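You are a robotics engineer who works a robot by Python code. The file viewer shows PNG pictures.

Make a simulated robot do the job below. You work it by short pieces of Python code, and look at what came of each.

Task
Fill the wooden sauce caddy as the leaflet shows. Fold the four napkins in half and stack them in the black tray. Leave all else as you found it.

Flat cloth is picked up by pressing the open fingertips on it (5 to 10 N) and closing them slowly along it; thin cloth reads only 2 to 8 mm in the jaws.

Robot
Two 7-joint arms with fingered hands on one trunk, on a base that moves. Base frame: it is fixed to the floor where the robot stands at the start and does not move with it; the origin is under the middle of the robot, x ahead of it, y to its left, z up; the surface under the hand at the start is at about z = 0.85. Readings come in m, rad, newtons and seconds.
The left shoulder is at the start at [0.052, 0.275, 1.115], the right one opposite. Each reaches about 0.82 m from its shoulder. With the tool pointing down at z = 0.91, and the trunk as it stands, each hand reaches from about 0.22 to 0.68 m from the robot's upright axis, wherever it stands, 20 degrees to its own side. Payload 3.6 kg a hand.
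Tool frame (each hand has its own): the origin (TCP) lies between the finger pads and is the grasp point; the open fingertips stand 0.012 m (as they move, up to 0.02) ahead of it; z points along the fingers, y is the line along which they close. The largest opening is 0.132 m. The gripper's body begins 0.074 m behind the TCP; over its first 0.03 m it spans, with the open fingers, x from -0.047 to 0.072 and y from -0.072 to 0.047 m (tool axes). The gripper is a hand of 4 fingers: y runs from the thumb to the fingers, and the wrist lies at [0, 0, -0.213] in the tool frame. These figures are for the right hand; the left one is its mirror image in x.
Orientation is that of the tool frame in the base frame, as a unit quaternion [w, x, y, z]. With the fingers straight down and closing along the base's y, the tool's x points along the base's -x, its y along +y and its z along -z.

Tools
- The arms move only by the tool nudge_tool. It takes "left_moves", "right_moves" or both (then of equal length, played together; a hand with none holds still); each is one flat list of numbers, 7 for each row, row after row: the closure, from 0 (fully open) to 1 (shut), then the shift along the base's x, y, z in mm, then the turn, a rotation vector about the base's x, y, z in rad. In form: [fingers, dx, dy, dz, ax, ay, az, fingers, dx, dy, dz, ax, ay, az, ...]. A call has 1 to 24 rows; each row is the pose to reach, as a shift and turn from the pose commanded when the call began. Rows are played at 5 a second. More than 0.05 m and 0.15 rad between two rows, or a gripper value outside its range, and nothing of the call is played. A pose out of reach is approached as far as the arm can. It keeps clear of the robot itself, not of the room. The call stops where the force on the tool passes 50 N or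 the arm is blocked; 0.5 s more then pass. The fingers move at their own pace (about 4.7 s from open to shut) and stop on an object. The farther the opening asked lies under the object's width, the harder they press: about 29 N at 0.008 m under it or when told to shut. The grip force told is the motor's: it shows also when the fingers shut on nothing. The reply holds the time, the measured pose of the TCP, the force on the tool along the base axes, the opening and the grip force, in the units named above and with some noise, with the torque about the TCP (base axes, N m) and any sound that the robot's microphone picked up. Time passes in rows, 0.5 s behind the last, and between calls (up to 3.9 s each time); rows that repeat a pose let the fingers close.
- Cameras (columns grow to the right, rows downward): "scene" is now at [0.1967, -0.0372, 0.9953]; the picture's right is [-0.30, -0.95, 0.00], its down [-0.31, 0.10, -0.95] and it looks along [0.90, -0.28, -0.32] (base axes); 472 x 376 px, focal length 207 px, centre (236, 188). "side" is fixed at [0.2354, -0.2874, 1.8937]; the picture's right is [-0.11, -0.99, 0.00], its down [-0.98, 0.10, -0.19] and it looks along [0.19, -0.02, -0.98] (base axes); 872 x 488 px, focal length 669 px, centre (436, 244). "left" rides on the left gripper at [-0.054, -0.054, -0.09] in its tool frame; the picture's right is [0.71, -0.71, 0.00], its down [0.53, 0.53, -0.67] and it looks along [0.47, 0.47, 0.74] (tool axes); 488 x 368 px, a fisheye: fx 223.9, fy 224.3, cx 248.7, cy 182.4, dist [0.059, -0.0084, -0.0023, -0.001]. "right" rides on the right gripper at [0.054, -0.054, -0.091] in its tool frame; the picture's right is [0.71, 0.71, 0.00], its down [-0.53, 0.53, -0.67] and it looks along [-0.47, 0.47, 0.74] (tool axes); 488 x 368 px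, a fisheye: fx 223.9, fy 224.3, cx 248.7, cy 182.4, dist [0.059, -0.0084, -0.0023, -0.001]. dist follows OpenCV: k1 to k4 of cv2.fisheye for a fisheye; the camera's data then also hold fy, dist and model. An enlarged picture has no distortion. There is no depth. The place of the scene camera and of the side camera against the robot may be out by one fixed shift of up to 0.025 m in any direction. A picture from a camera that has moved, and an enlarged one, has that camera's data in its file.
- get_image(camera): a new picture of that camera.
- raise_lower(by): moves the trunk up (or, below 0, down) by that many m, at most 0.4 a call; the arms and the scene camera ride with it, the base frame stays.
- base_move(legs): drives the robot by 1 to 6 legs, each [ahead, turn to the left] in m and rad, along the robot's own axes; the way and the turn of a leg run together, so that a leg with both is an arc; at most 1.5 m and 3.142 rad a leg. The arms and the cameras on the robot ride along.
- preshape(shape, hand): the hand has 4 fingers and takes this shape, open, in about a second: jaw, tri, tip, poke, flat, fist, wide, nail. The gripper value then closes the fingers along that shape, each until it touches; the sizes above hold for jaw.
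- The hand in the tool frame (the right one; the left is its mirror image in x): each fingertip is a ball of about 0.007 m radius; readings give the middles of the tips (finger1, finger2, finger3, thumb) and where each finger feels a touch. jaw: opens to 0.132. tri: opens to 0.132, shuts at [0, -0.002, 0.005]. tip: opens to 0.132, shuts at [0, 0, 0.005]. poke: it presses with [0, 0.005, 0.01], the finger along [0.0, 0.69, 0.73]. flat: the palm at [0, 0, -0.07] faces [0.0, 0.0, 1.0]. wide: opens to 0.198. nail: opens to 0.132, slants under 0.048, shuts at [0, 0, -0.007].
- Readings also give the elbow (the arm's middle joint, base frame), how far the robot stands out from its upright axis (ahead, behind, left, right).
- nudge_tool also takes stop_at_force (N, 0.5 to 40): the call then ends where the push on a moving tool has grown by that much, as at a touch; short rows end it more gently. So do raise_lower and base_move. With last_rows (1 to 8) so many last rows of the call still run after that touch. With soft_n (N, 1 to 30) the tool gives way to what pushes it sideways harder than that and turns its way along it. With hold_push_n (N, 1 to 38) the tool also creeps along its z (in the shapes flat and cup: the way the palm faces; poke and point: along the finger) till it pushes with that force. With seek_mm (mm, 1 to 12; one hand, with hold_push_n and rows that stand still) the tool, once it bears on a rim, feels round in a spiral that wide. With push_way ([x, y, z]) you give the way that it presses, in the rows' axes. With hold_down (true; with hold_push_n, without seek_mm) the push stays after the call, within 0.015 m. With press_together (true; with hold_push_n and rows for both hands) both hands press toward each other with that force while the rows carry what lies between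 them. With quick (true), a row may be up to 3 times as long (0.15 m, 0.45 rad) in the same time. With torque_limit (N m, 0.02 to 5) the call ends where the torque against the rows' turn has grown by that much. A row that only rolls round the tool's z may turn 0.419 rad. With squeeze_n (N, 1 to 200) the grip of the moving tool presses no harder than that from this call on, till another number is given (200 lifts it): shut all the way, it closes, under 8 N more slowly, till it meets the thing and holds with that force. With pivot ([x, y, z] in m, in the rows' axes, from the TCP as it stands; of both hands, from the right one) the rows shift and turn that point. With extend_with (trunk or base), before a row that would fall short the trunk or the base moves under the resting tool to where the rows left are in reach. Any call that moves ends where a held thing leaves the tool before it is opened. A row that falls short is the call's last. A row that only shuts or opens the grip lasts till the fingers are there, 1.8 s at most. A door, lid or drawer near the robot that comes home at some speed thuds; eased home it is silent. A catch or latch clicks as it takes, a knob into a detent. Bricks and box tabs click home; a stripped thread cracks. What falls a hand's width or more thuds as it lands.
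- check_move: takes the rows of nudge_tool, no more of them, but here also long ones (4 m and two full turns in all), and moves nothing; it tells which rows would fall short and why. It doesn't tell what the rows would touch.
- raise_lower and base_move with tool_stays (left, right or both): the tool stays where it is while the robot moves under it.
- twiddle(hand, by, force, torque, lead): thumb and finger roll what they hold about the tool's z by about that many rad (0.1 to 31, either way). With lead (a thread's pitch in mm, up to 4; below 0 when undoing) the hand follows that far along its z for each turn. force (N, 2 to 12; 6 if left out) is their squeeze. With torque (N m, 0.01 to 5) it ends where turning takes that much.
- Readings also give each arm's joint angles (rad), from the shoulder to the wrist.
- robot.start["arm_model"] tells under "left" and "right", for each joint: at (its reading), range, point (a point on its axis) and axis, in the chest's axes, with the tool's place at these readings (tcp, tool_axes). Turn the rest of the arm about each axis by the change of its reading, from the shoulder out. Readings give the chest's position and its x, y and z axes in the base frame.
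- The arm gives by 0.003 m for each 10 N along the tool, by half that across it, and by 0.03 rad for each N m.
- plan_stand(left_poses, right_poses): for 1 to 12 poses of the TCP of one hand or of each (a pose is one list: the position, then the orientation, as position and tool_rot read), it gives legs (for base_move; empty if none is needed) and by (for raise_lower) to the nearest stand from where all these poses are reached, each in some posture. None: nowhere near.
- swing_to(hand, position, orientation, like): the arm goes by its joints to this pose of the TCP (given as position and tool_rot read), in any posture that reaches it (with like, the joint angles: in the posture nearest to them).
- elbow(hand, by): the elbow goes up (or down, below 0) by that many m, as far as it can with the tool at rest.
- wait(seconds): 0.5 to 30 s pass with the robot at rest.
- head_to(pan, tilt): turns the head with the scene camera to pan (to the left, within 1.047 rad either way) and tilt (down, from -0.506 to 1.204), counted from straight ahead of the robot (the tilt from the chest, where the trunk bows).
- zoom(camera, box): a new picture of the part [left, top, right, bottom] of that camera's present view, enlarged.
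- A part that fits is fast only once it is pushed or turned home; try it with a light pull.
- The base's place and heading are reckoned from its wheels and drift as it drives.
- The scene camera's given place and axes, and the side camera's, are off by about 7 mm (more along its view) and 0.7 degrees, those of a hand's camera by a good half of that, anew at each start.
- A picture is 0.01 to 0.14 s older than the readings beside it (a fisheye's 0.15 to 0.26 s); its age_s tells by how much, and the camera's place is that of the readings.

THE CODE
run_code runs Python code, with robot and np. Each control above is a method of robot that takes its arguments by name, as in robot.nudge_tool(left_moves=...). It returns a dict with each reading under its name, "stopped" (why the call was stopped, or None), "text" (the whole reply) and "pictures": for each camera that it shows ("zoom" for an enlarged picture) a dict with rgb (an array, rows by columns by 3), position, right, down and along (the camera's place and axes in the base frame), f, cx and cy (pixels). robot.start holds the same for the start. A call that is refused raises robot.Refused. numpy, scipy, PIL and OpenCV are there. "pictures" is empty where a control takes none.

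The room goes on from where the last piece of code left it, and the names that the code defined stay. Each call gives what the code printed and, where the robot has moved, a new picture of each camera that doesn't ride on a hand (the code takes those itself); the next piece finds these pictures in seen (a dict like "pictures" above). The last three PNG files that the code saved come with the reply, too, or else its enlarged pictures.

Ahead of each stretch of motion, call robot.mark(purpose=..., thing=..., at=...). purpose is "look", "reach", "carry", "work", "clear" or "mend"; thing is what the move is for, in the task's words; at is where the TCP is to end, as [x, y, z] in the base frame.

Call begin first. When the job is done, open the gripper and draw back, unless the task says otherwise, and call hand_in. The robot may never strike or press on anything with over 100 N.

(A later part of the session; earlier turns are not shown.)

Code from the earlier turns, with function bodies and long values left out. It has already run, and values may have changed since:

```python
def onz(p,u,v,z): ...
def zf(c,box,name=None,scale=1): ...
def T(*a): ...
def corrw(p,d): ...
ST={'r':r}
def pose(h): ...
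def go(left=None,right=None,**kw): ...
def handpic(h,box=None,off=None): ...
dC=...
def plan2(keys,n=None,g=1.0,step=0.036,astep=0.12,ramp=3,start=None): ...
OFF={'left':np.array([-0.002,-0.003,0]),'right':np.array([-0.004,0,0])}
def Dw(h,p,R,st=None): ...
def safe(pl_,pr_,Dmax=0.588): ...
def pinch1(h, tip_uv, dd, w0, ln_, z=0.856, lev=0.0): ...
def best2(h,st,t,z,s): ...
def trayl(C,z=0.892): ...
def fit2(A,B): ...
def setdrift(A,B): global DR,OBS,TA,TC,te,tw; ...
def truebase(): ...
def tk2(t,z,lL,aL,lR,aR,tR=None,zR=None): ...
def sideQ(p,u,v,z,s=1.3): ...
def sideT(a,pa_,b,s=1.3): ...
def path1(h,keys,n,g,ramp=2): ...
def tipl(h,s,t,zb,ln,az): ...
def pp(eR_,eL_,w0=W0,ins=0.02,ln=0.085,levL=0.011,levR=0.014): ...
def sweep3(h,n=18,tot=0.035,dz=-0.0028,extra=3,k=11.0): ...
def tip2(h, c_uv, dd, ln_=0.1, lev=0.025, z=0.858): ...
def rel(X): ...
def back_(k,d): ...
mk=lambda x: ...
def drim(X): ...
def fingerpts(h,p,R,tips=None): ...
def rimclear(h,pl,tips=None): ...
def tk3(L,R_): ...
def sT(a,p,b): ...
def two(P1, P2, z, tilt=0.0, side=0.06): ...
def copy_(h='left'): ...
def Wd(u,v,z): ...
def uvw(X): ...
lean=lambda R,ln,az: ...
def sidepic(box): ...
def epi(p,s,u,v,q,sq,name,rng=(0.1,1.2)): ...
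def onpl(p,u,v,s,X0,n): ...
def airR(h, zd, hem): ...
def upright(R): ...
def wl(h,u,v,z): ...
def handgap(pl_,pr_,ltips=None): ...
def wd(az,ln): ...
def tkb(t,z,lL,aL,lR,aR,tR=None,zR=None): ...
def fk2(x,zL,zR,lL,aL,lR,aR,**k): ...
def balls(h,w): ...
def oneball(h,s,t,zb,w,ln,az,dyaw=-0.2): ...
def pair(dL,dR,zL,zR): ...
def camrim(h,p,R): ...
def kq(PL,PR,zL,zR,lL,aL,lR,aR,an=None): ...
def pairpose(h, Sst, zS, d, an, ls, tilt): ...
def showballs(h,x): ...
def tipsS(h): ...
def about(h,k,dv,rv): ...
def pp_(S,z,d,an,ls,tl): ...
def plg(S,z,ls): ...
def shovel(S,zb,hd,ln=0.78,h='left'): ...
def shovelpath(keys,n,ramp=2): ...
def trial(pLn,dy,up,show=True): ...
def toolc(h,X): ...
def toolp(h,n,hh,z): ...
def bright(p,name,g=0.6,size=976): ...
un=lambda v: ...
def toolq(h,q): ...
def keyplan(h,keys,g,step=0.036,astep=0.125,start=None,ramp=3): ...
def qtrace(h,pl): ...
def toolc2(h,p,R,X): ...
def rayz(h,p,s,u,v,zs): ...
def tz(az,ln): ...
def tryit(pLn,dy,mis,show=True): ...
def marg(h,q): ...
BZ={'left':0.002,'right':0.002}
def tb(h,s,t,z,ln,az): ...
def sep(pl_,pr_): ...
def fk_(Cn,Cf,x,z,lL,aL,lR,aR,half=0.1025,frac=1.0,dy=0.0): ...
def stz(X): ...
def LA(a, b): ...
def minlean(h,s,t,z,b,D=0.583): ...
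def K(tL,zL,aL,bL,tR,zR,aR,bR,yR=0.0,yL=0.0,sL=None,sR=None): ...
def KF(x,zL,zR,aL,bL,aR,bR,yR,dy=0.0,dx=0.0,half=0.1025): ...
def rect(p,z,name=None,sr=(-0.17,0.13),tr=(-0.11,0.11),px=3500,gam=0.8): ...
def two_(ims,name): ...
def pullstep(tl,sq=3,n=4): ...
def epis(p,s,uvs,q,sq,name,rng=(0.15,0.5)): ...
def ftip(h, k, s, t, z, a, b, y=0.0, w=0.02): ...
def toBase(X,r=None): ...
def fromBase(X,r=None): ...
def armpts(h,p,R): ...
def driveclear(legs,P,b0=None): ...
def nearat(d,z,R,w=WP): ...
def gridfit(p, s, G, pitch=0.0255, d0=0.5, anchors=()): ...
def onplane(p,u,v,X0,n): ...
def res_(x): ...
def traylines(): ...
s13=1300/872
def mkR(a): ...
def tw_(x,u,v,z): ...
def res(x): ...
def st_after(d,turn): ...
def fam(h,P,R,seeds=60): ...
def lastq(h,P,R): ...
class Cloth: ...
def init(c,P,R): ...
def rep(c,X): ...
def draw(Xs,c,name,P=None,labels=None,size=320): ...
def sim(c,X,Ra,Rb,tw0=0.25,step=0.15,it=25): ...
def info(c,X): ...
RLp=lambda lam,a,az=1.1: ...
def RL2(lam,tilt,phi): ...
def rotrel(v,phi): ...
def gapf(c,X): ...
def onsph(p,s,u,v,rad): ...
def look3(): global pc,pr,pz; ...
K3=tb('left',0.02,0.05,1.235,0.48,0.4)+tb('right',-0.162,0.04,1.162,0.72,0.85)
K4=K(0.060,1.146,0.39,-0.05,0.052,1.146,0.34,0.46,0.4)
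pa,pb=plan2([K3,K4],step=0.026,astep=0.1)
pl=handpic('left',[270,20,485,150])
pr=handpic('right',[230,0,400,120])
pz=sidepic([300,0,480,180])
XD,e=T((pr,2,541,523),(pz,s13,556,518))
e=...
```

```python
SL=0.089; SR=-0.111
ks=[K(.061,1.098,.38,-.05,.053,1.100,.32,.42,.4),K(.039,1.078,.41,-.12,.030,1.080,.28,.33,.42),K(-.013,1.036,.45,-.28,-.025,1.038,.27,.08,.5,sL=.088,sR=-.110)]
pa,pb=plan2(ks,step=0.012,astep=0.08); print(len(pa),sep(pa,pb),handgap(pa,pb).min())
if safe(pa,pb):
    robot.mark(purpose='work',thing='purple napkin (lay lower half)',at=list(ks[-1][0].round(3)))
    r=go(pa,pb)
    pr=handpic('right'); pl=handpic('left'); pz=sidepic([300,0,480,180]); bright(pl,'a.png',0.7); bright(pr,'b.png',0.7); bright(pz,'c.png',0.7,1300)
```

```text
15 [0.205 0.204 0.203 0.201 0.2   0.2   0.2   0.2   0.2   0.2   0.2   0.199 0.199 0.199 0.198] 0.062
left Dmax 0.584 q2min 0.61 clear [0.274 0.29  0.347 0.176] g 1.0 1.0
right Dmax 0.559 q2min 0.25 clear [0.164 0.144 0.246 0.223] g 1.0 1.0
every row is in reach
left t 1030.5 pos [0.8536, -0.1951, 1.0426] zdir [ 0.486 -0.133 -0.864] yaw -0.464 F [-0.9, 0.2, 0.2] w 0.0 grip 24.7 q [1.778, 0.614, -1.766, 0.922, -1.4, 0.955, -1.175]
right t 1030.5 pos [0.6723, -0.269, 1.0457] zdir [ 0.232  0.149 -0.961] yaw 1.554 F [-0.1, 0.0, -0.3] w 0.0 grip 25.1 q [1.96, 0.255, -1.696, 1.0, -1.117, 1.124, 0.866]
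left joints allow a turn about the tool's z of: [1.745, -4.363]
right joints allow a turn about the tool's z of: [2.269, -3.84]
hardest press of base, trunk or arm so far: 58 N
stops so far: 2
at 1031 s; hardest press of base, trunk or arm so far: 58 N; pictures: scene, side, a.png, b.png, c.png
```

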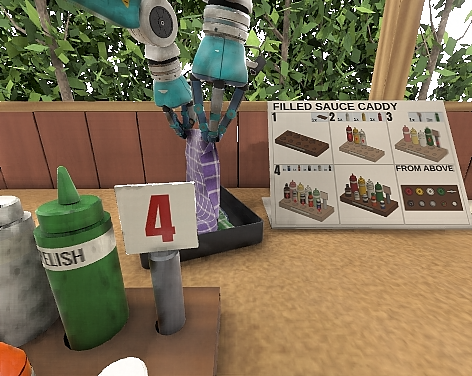

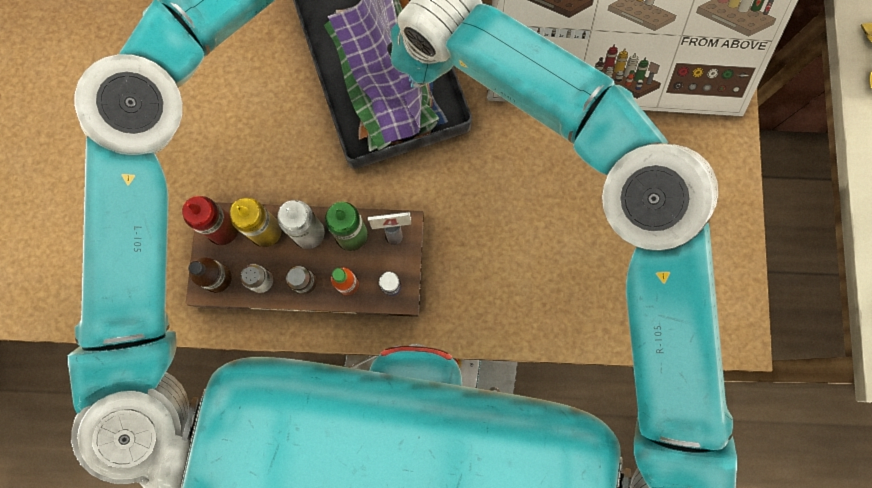

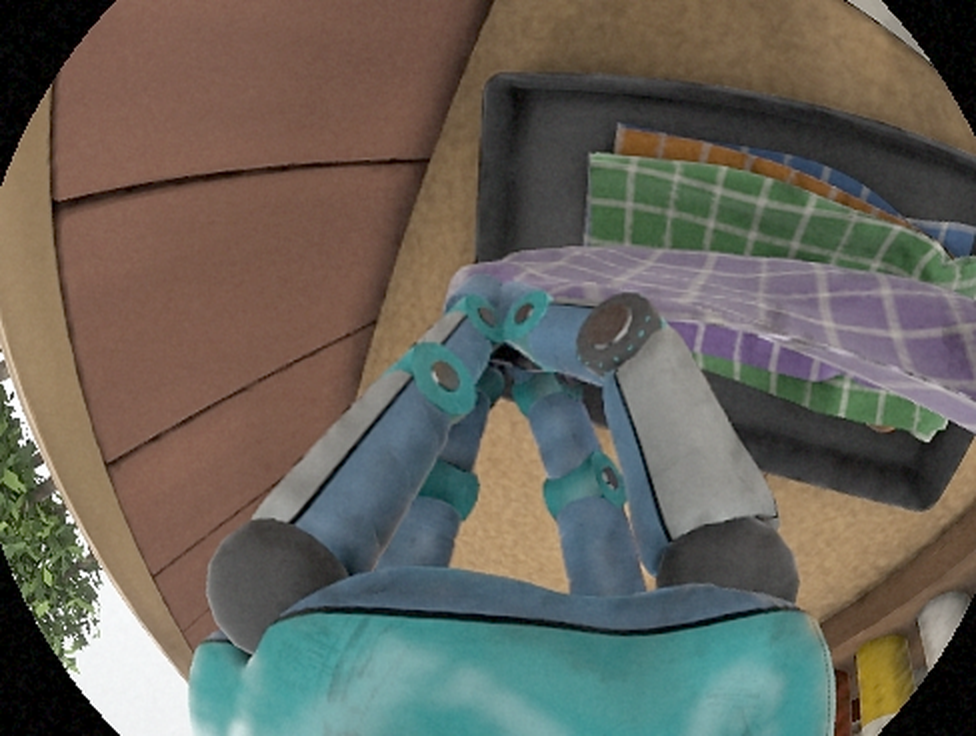

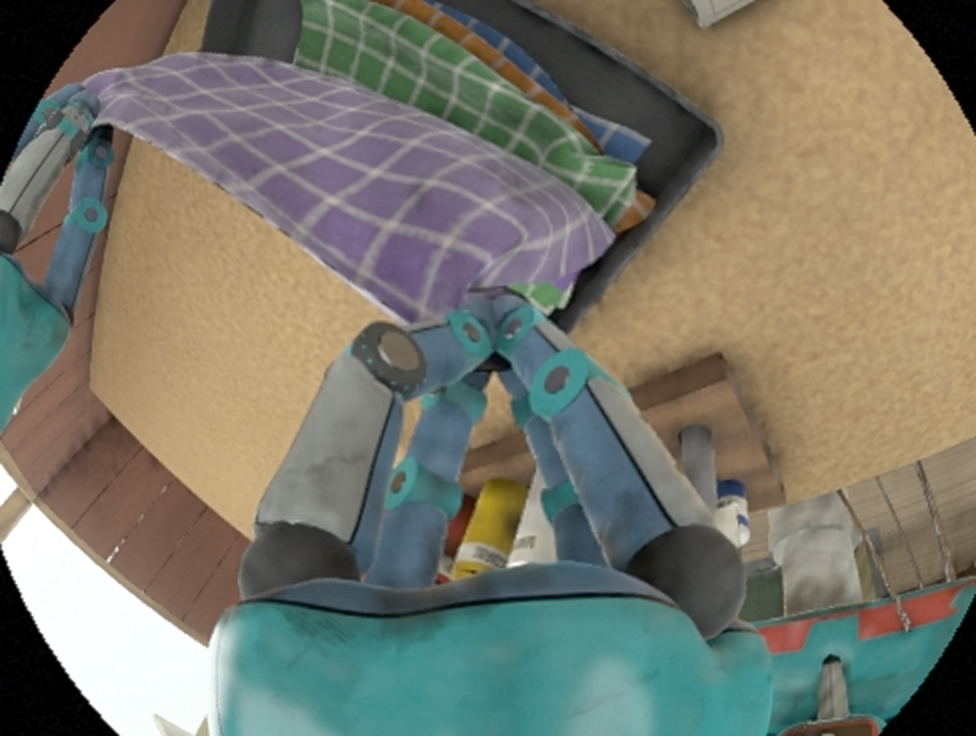

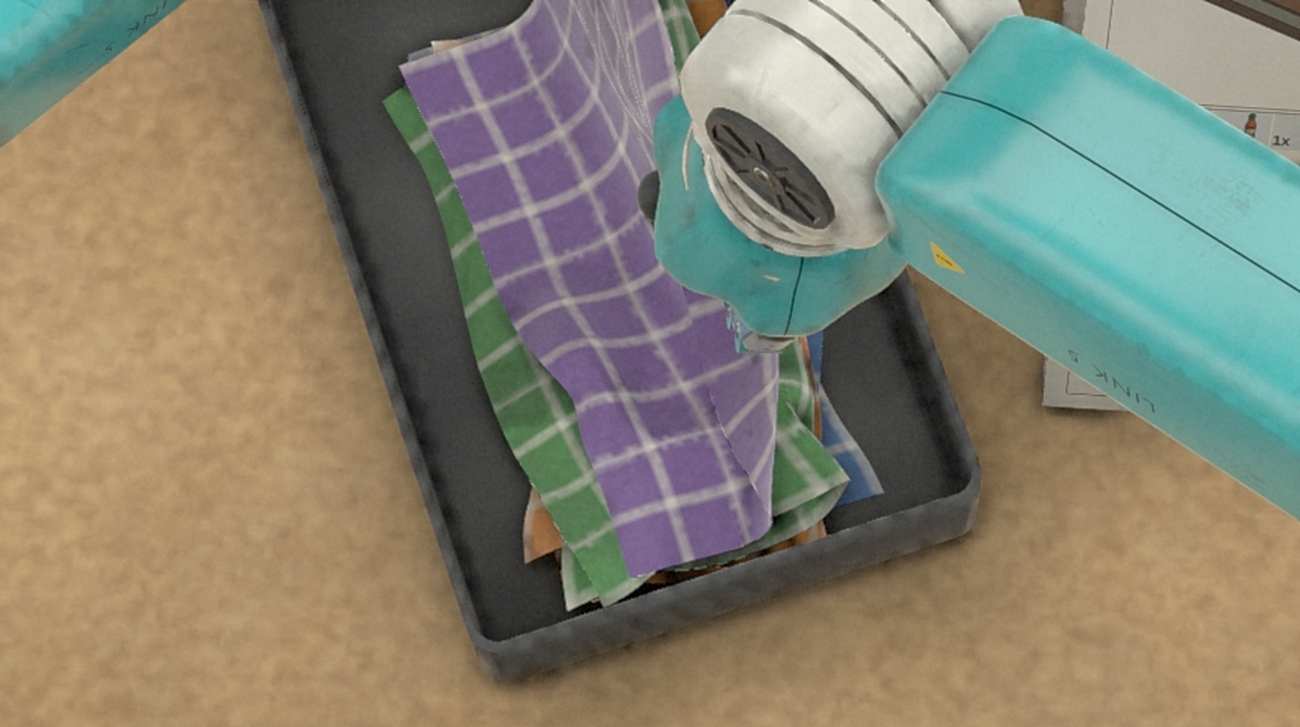

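```python
pr2=handpic('right',[230,80,350,180]); pl2=handpic('left',[320,120,470,240]); bright(pr2,'a.png',0.7); bright(pl2,'b.png',0.7)
print('C',stz(onz(pz,400/s13,66/s13,0.868)),'D',stz(onz(pz,629/s13,577/s13,0.883)),[stz(onz(pz,u/s13,v/s13,0.88)) for u,v in((455,180),(495,287),(545,360),(577,405),(592,465))])
rect(pz,0.878,'c.png',sr=(-0.18,0.14),tr=(-0.12,0.12),px=3000)
```

```text
C [0.098 0.059 0.868] D [-0.146  0.039  0.883] [array([0.036, 0.053, 0.88 ]), array([-0.013,  0.052,  0.88 ]), array([-0.049,  0.042,  0.88 ]), array([-0.071,  0.036,  0.88 ]), array([-0.096,  0.038,  0.88 ])]
at 1031 s; hardest press of base, trunk or arm so far: 58 N; pictures: a.png, b.png, c.png
```

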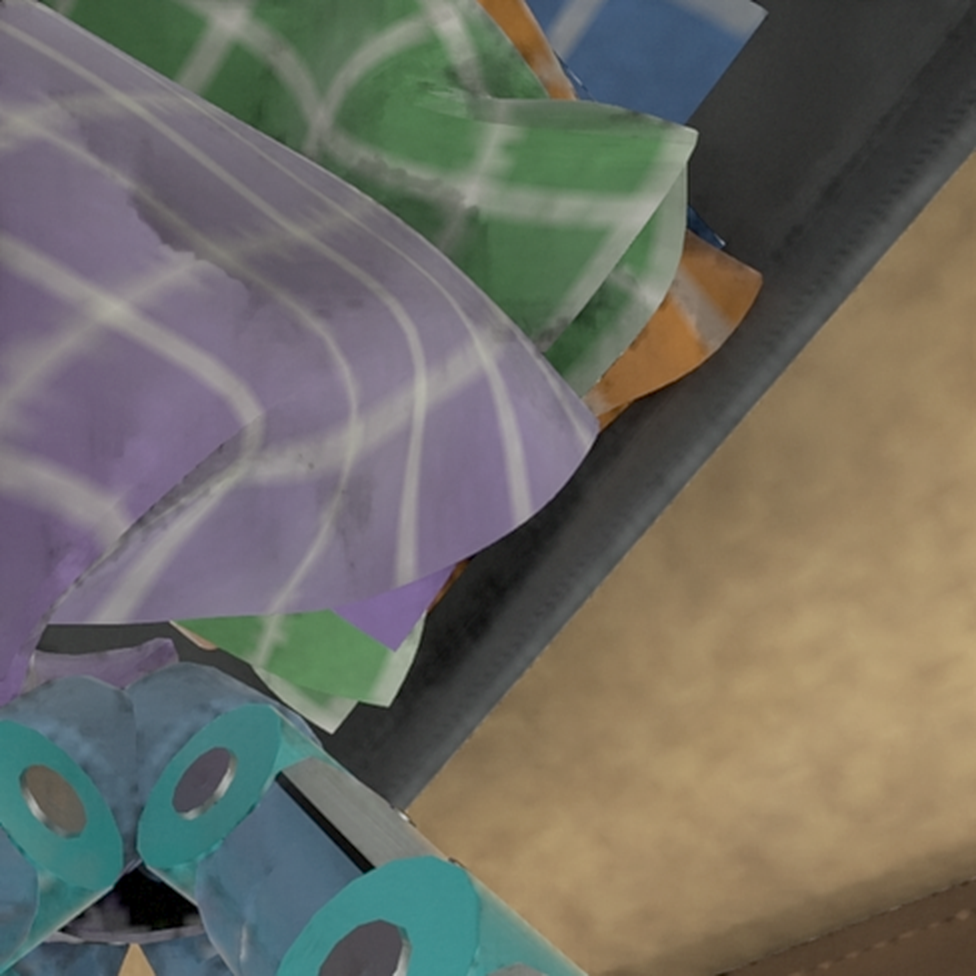

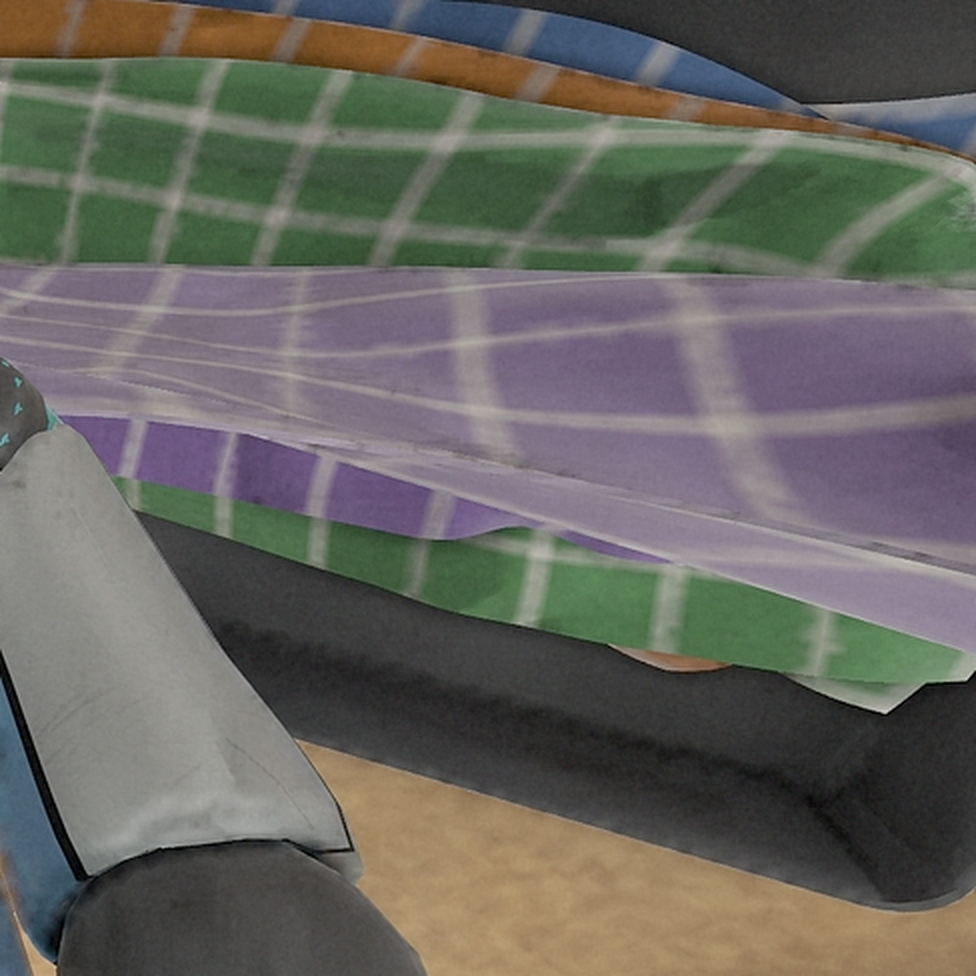

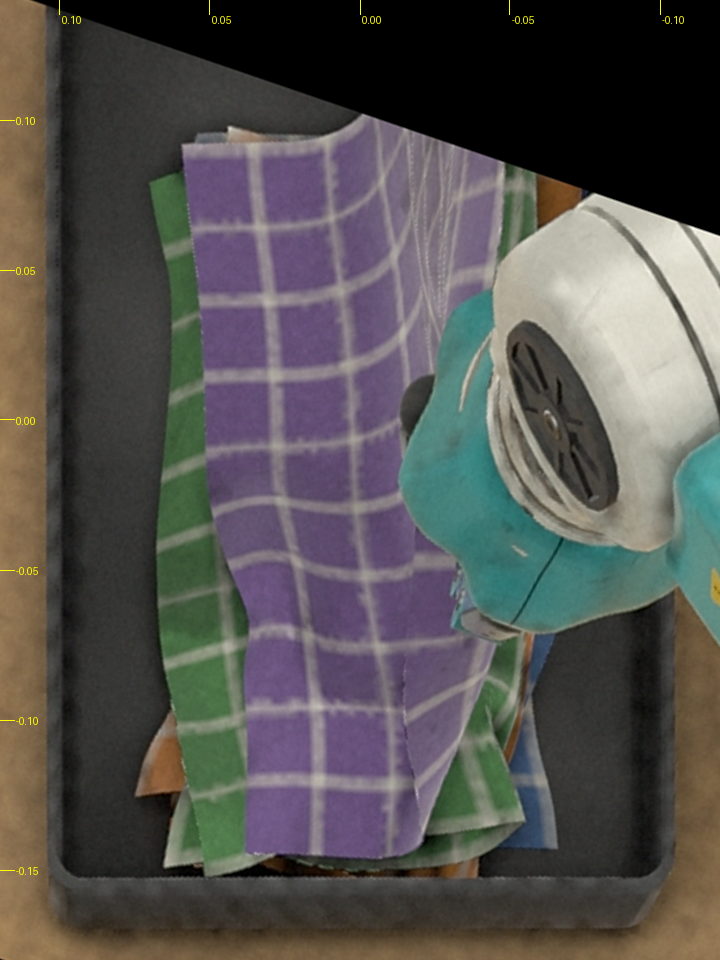

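```python
X,e=T((pr2,2,397,650),(pz,s13,629,577)); print('D',stz(X),e,stz(onz(pr2,397/2,650/2,0.883)))
X,e=T((pr2,2,388,706),(pz,s13,604,604),(pl2,2,968,680)); print('green top',stz(X),e)
X,e=T((pr2,2,332,731),(pl2,2,885,712)); print('green bottom hands',stz(X),e, stz(onz(pz,568/s13,609/s13,X[2])))
for a,b in (((128,478),(470,222)),((222,502),(495,287)),((318,525),(517,330)),((435,540),(545,362))):
    X,e=T((pl2,2,*a),(pz,s13,*b)); print(stz(X),e)
Cn=np.array([-0.141,0.039]); Cf=np.array([0.105,0.058])
kf=[KF(-0.112,1.000,1.001,.51,-.36,.24,-.05,.42,0.003,dx=-.002,half=.099),KF(-0.139,.970,.970,.56,-.40,.22,-.15,.35,.003,dx=-.006,half=.099)]
kg=[KF(-.130,.961,.960,.54,-.40,.20,-.12,.25,.003,dx=-.005,half=.099),KF(-.100,.949,.947,.46,-.40,.20,-.03,.15,.003,dx=-.004,half=.099),KF(-.066,.928,.928,.39,-.40,.26,.06,.05,.003,dx=-.004,half=.099)]
for k in kf+kg: print(stz(k[0]+k[1].apply([0,0,.008])+OFF['left']),stz(k[2]+k[3].apply([0,0,.008])+OFF['right']),round(Dw('left',k[0],k[1]),3),round(Dw('right',k[2],k[3]),3))
pa,pb=plan2(kf,step=0.012,astep=0.08); print(len(pa),sep(pa,pb),handgap(pa,pb).min(),rimclear('left',pa).min(),rimclear('right',pb).min()); safe(pa,pb)
```

```text
D [-0.144  0.038  0.878] [0.6 0.6] [-0.144  0.035  0.883]
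green top [-0.15   0.05   0.874] [0.5 0.9 0.9]
green bottom hands [-0.146  0.064  0.869] [0.5 0.5] [-0.145  0.065  0.869]
[0.026 0.051 0.861] [1.7 1.7]
[-0.002  0.051  0.858] [0.3 0.3]
[-0.026  0.049  0.865] [0.6 0.6]
[-0.048  0.042  0.876] [0. 0.]
[ 0.092 -0.055  1.   ] [-0.105 -0.073  1.001] 0.576 0.562
[ 0.094 -0.082  0.97 ] [-0.102 -0.104  0.97 ] 0.586 0.568
[ 0.094 -0.073  0.961] [-0.103 -0.094  0.96 ] 0.583 0.572
[ 0.091 -0.043  0.949] [-0.106 -0.063  0.947] 0.574 0.571
[ 0.089 -0.009  0.928] [-0.108 -0.029  0.928] 0.565 0.558
12 [0.198 0.198 0.198 0.198 0.198 0.198 0.198 0.198 0.198 0.198 0.198 0.198] 0.034 0.067 0.068
left Dmax 0.586 q2min 0.38 clear [0.234 0.289 0.348 0.12 ] g 1.0 1.0
right Dmax 0.568 q2min 0.19 clear [0.165 0.147 0.263 0.191] g 1.0 1.0
every row is in reach
at 1031 s; hardest press of base, trunk or arm so far: 58 N; pictures: scene, side
```

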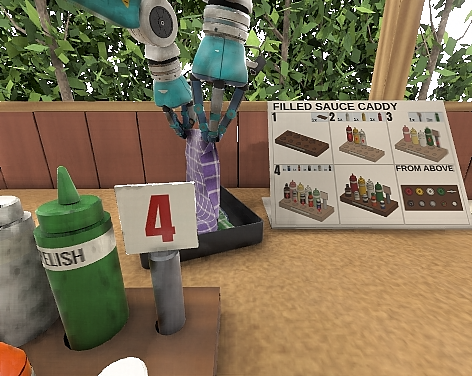

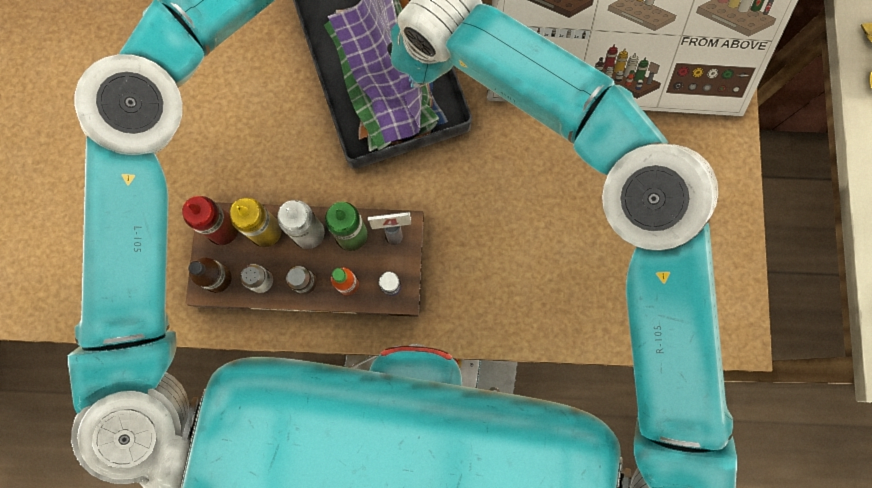

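```python
kf=[KF(-0.112,0.998,0.998,.51,-.36,.24,-.05,.42,0.002,dx=-.002,half=.099),KF(-0.138,.967,.965,.56,-.40,.22,-.15,.35,.002,dx=-.004,half=.099)]
pa,pb=plan2(kf,step=0.012,astep=0.08)
if safe(pa,pb):
    robot.mark(purpose='work',thing='purple napkin (lay lower half)',at=list(kf[-1][0].round(3)))
    r=go(pa,pb)
    pr=handpic('right'); pl=handpic('left'); pz=sidepic([300,0,480,180]); pc=corrw(zf('scene',[170,130,290,250]),dC); bright(pl,'a.png',0.7); bright(pc,'b.png',0.7); bright(pz,'c.png',0.7,1300)
```

```text
left Dmax 0.584 q2min 0.39 clear [0.231 0.289 0.347 0.12 ] g 1.0 1.0
right Dmax 0.567 q2min 0.18 clear [0.165 0.146 0.263 0.186] g 1.0 1.0
every row is in reach
left t 1034.1 pos [0.8781, -0.2596, 0.9733] zdir [ 0.598 -0.213 -0.773] yaw -0.403 F [-0.6, 0.1, 0.0] w 0.0 grip 24.9 q [1.649, 0.393, -1.796, 0.71, -1.518, 0.703, -1.005]
right t 1034.1 pos [0.6991, -0.3376, 0.9727] zdir [ 0.25  -0.075 -0.965] yaw 1.514 F [-0.1, -0.1, -0.2] w 0.0 grip 25.1 q [1.873, 0.192, -1.854, 0.901, -1.232, 1.138, 0.89]
left joints allow a turn about the tool's z of: [1.92, -4.014]
right joints allow a turn about the tool's z of: [2.094, -3.84]
hardest press of base, trunk or arm so far: 58 N
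stops so far: 2
at 1034 s; hardest press of base, trunk or arm so far: 58 N; pictures: scene, side, a.png, b.png, c.png
```

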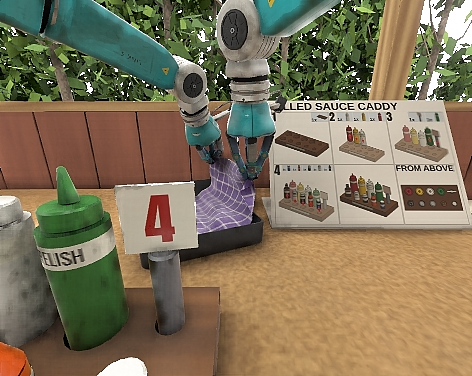

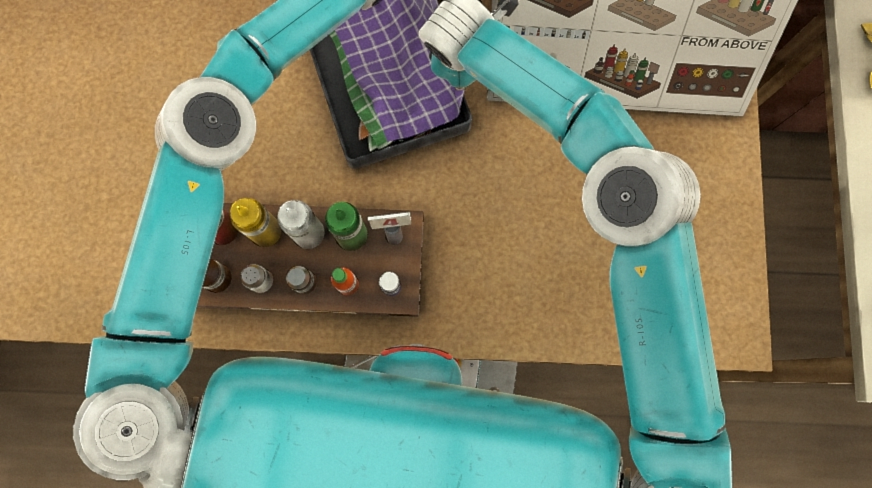

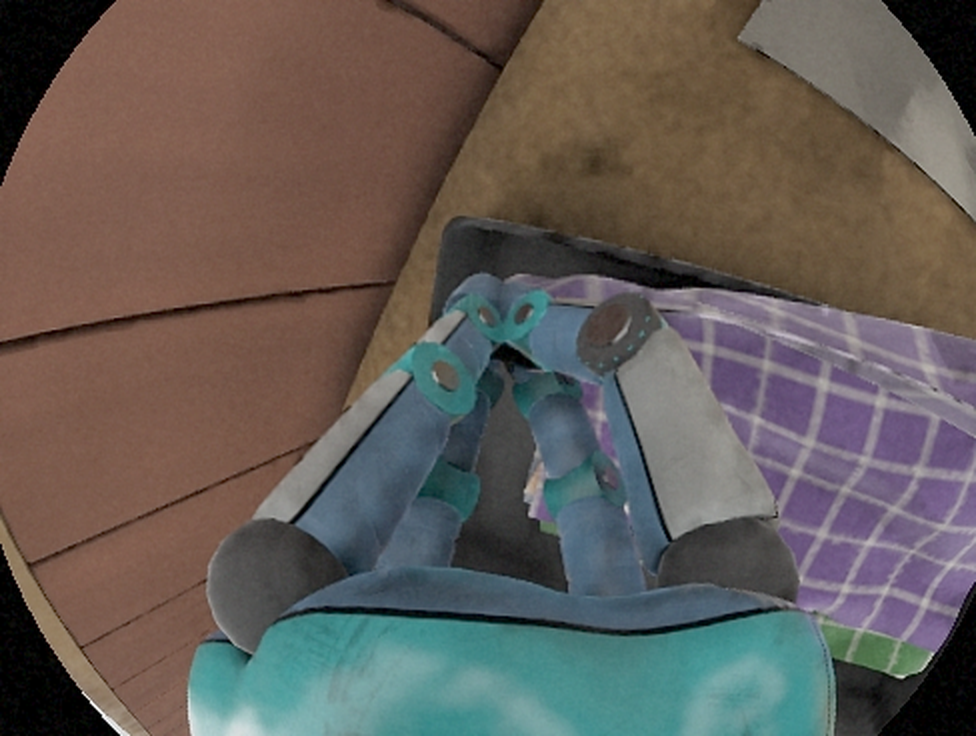

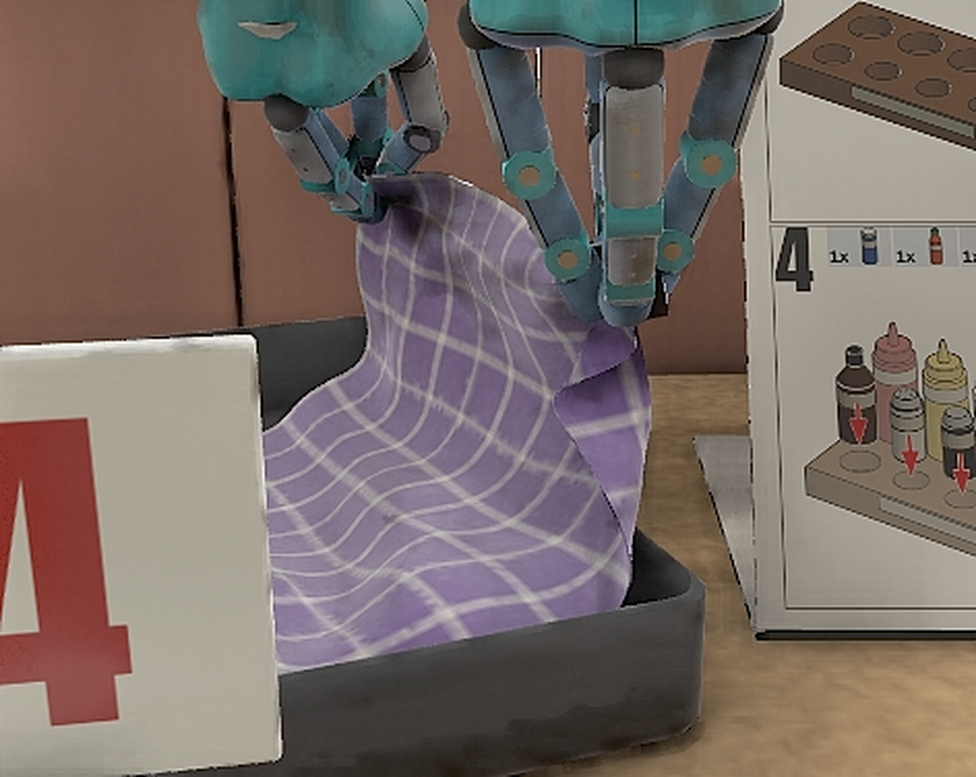

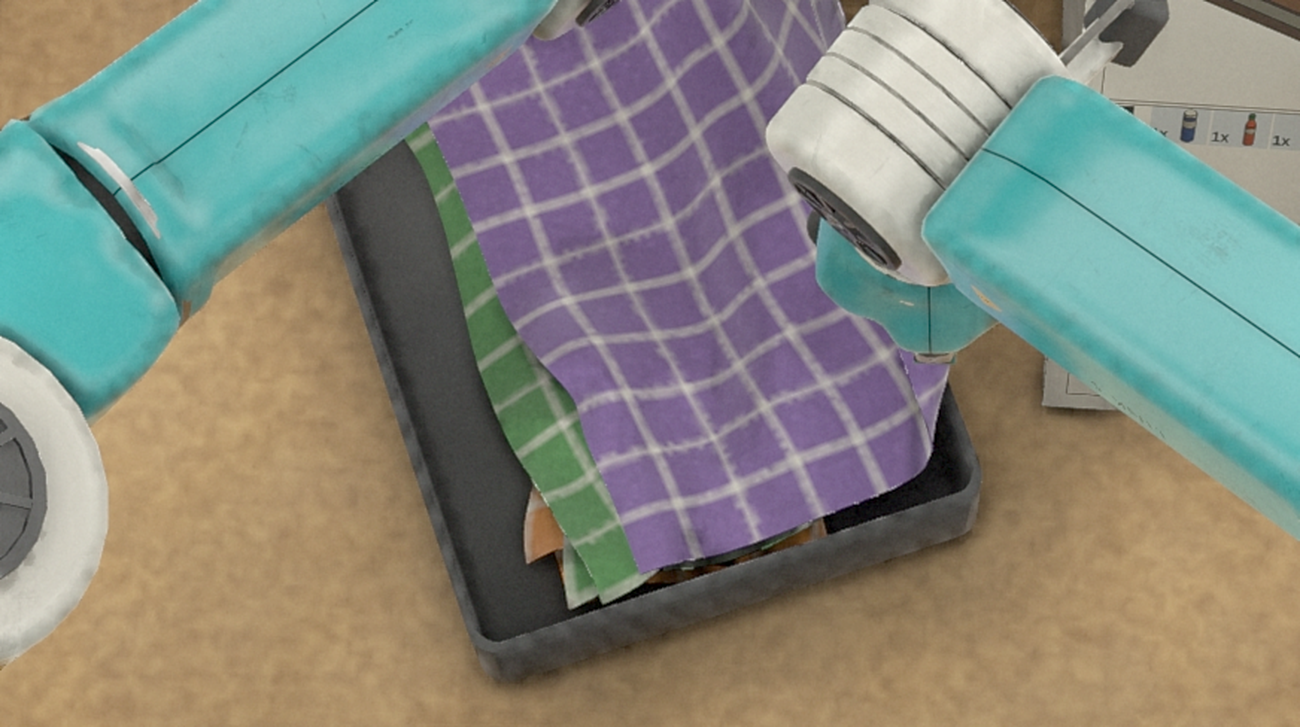

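```python
Cn=np.array([-0.140,0.036]); Cf=np.array([0.105,0.058])
kg=[KF(-.129,.958,.955,.54,-.40,.20,-.12,.25,.002,dx=-.003,half=.099),KF(-.100,.946,.944,.46,-.40,.20,-.03,.15,.002,dx=-.002,half=.099),KF(-.066,.927,.929,.39,-.40,.26,.06,.05,.002,dx=-.002,half=.099)]
pa,pb=plan2(kg,step=0.01,astep=0.07); print(len(pa),handgap(pa,pb).min(),rimclear('left',pa).min(),rimclear('right',pb).min())
if safe(pa,pb):
    robot.mark(purpose='work',thing='purple napkin (fold in half)',at=list(kg[-1][0].round(3)))
    r=go(pa,pb)
    pr=handpic('right'); pl=handpic('left'); pz=sidepic([300,0,480,180]); pc=corrw(zf('scene',[170,130,290,250]),dC); bright(pl,'a.png',0.7); bright(pc,'b.png',0.7); bright(pr,'c.png',0.7)
```

```text
12 0.035 0.059 0.049
left Dmax 0.585 q2min 0.39 clear [0.22  0.28  0.322 0.115] g 1.0 1.0
right Dmax 0.575 q2min 0.13 clear [0.136 0.139 0.22  0.146] g 1.0 1.0
every row is in reach
left t 1037.1 pos [0.8546, -0.1904, 0.9335] zdir [ 0.467 -0.258 -0.846] yaw -0.416 F [-0.5, 0.3, 0.6] w 0.0 grip 25.5 q [1.569, 0.616, -1.745, 0.935, -1.431, 0.705, -1.098]
right t 1037.1 pos [0.6745, -0.2728, 0.9363] zdir [ 0.226  0.126 -0.966] yaw 1.203 F [0.0, -0.1, -0.4] w 0.0 grip 25.1 q [1.833, 0.159, -1.847, 0.972, -1.145, 0.949, 1.232]
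left joints allow a turn about the tool's z of: [1.92, -4.538]
right joints allow a turn about the tool's z of: [1.745, -4.189]
hardest press of base, trunk or arm so far: 58 N
stops so far: 2
at 1037 s; hardest press of base, trunk or arm so far: 58 N; pictures: scene, side, a.png, b.png, c.png
```

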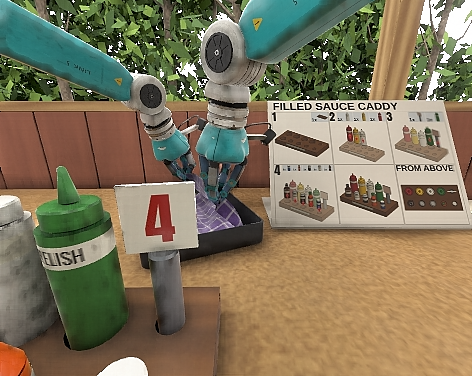

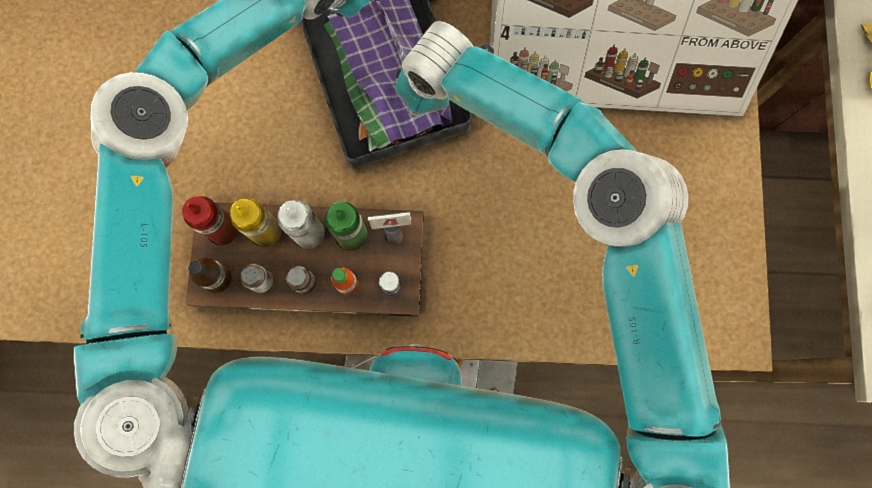

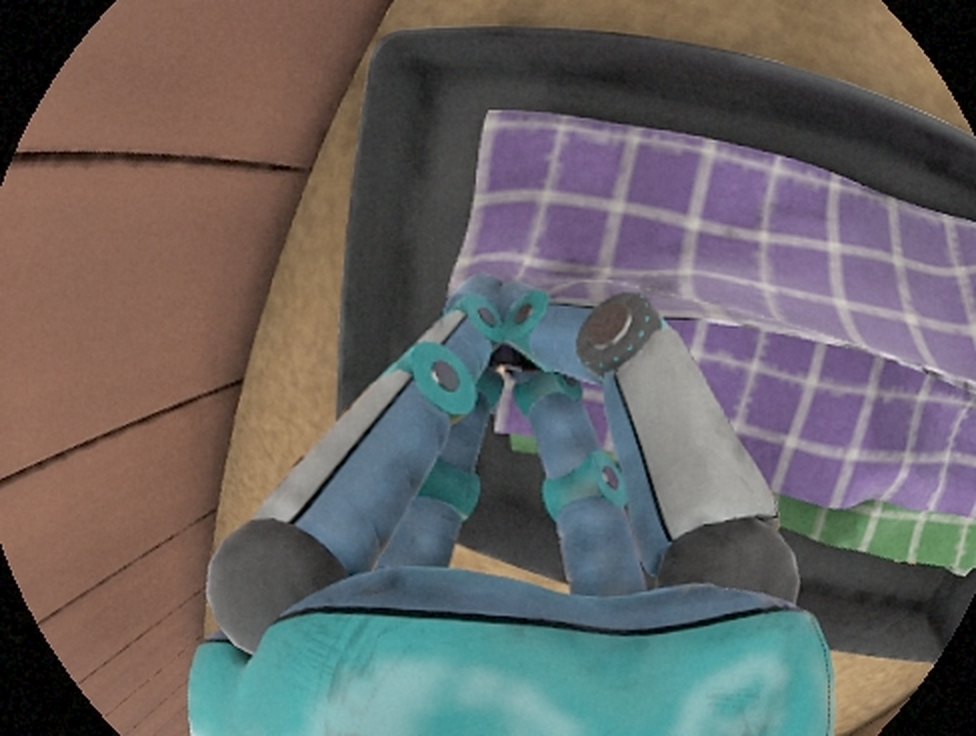

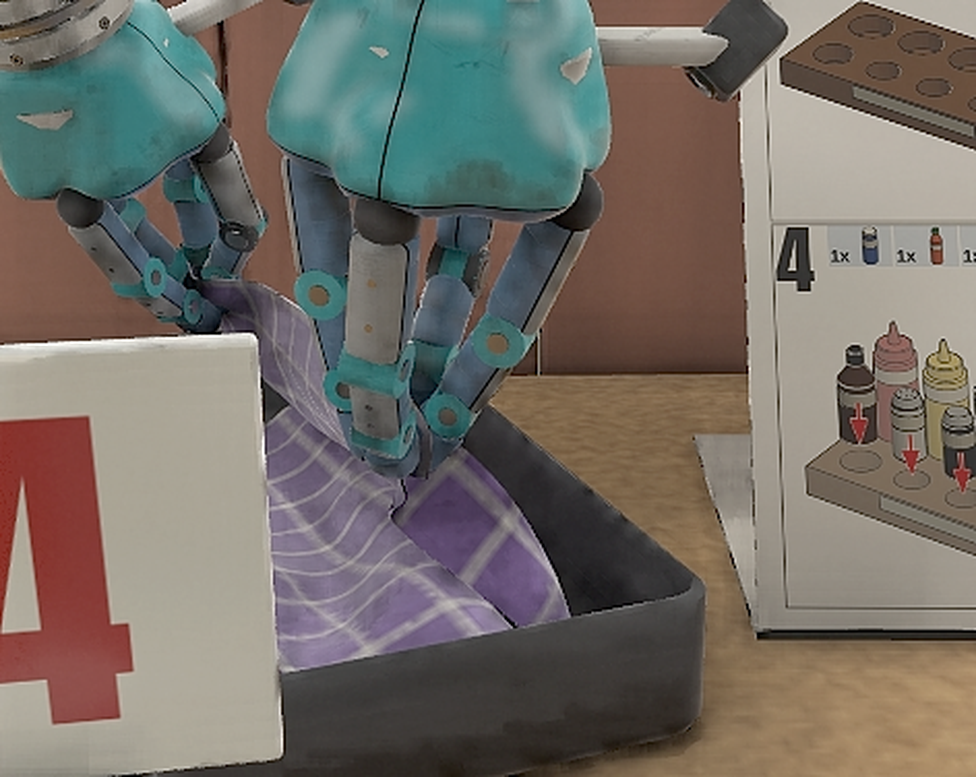

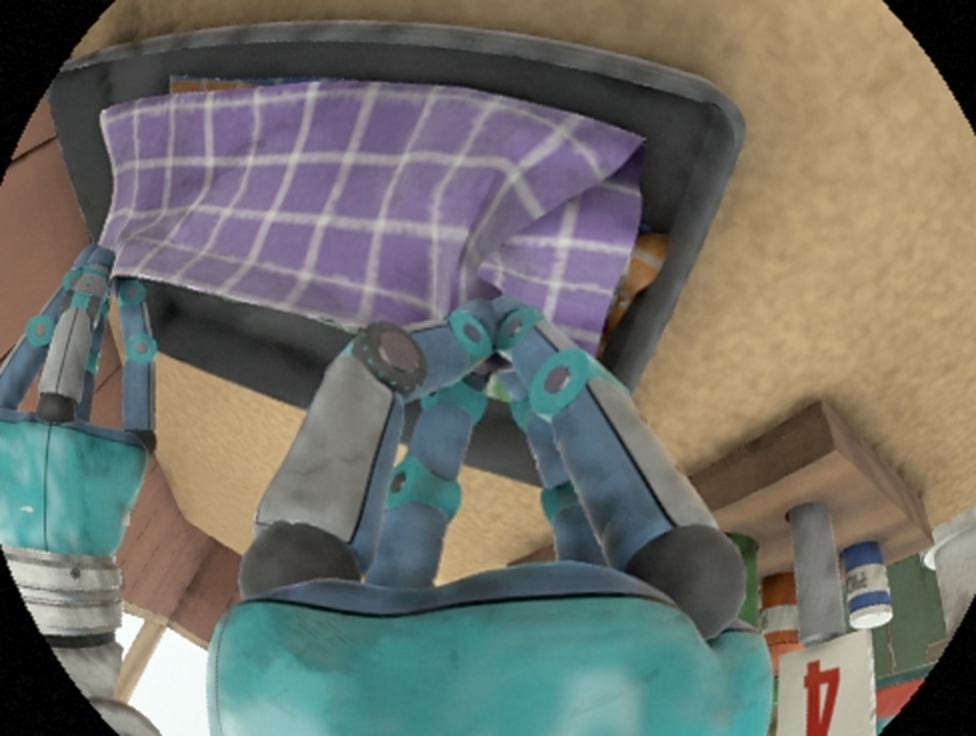

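```python
X,e=T((pl,2,488,111),(pr,2,102,112)); print('far fold',stz(X),e)
pr2=handpic('right',[120,10,340,200]); pl2=handpic('left',[220,30,440,240]); pz=sidepic([300,0,480,180])
bright(pr2,'a.png',0.8); bright(pl2,'b.png',0.8); bright(pz,'c.png',0.8,1300)
print([stz(onz(pr,645/2,138/2,z)) for z in(0.865,0.875,0.885)], stz(onz(pl,495/2,432/2,0.866)))
```

```text
far fold [ 0.118 -0.071  0.884] [3. 3.]
[array([-0.135, -0.078,  0.865]), array([-0.134, -0.08 ,  0.875]), array([-0.133, -0.082,  0.885])] [0.101 0.055 0.866]
at 1037 s; hardest press of base, trunk or arm so far: 58 N; pictures: a.png, b.png, c.png
```

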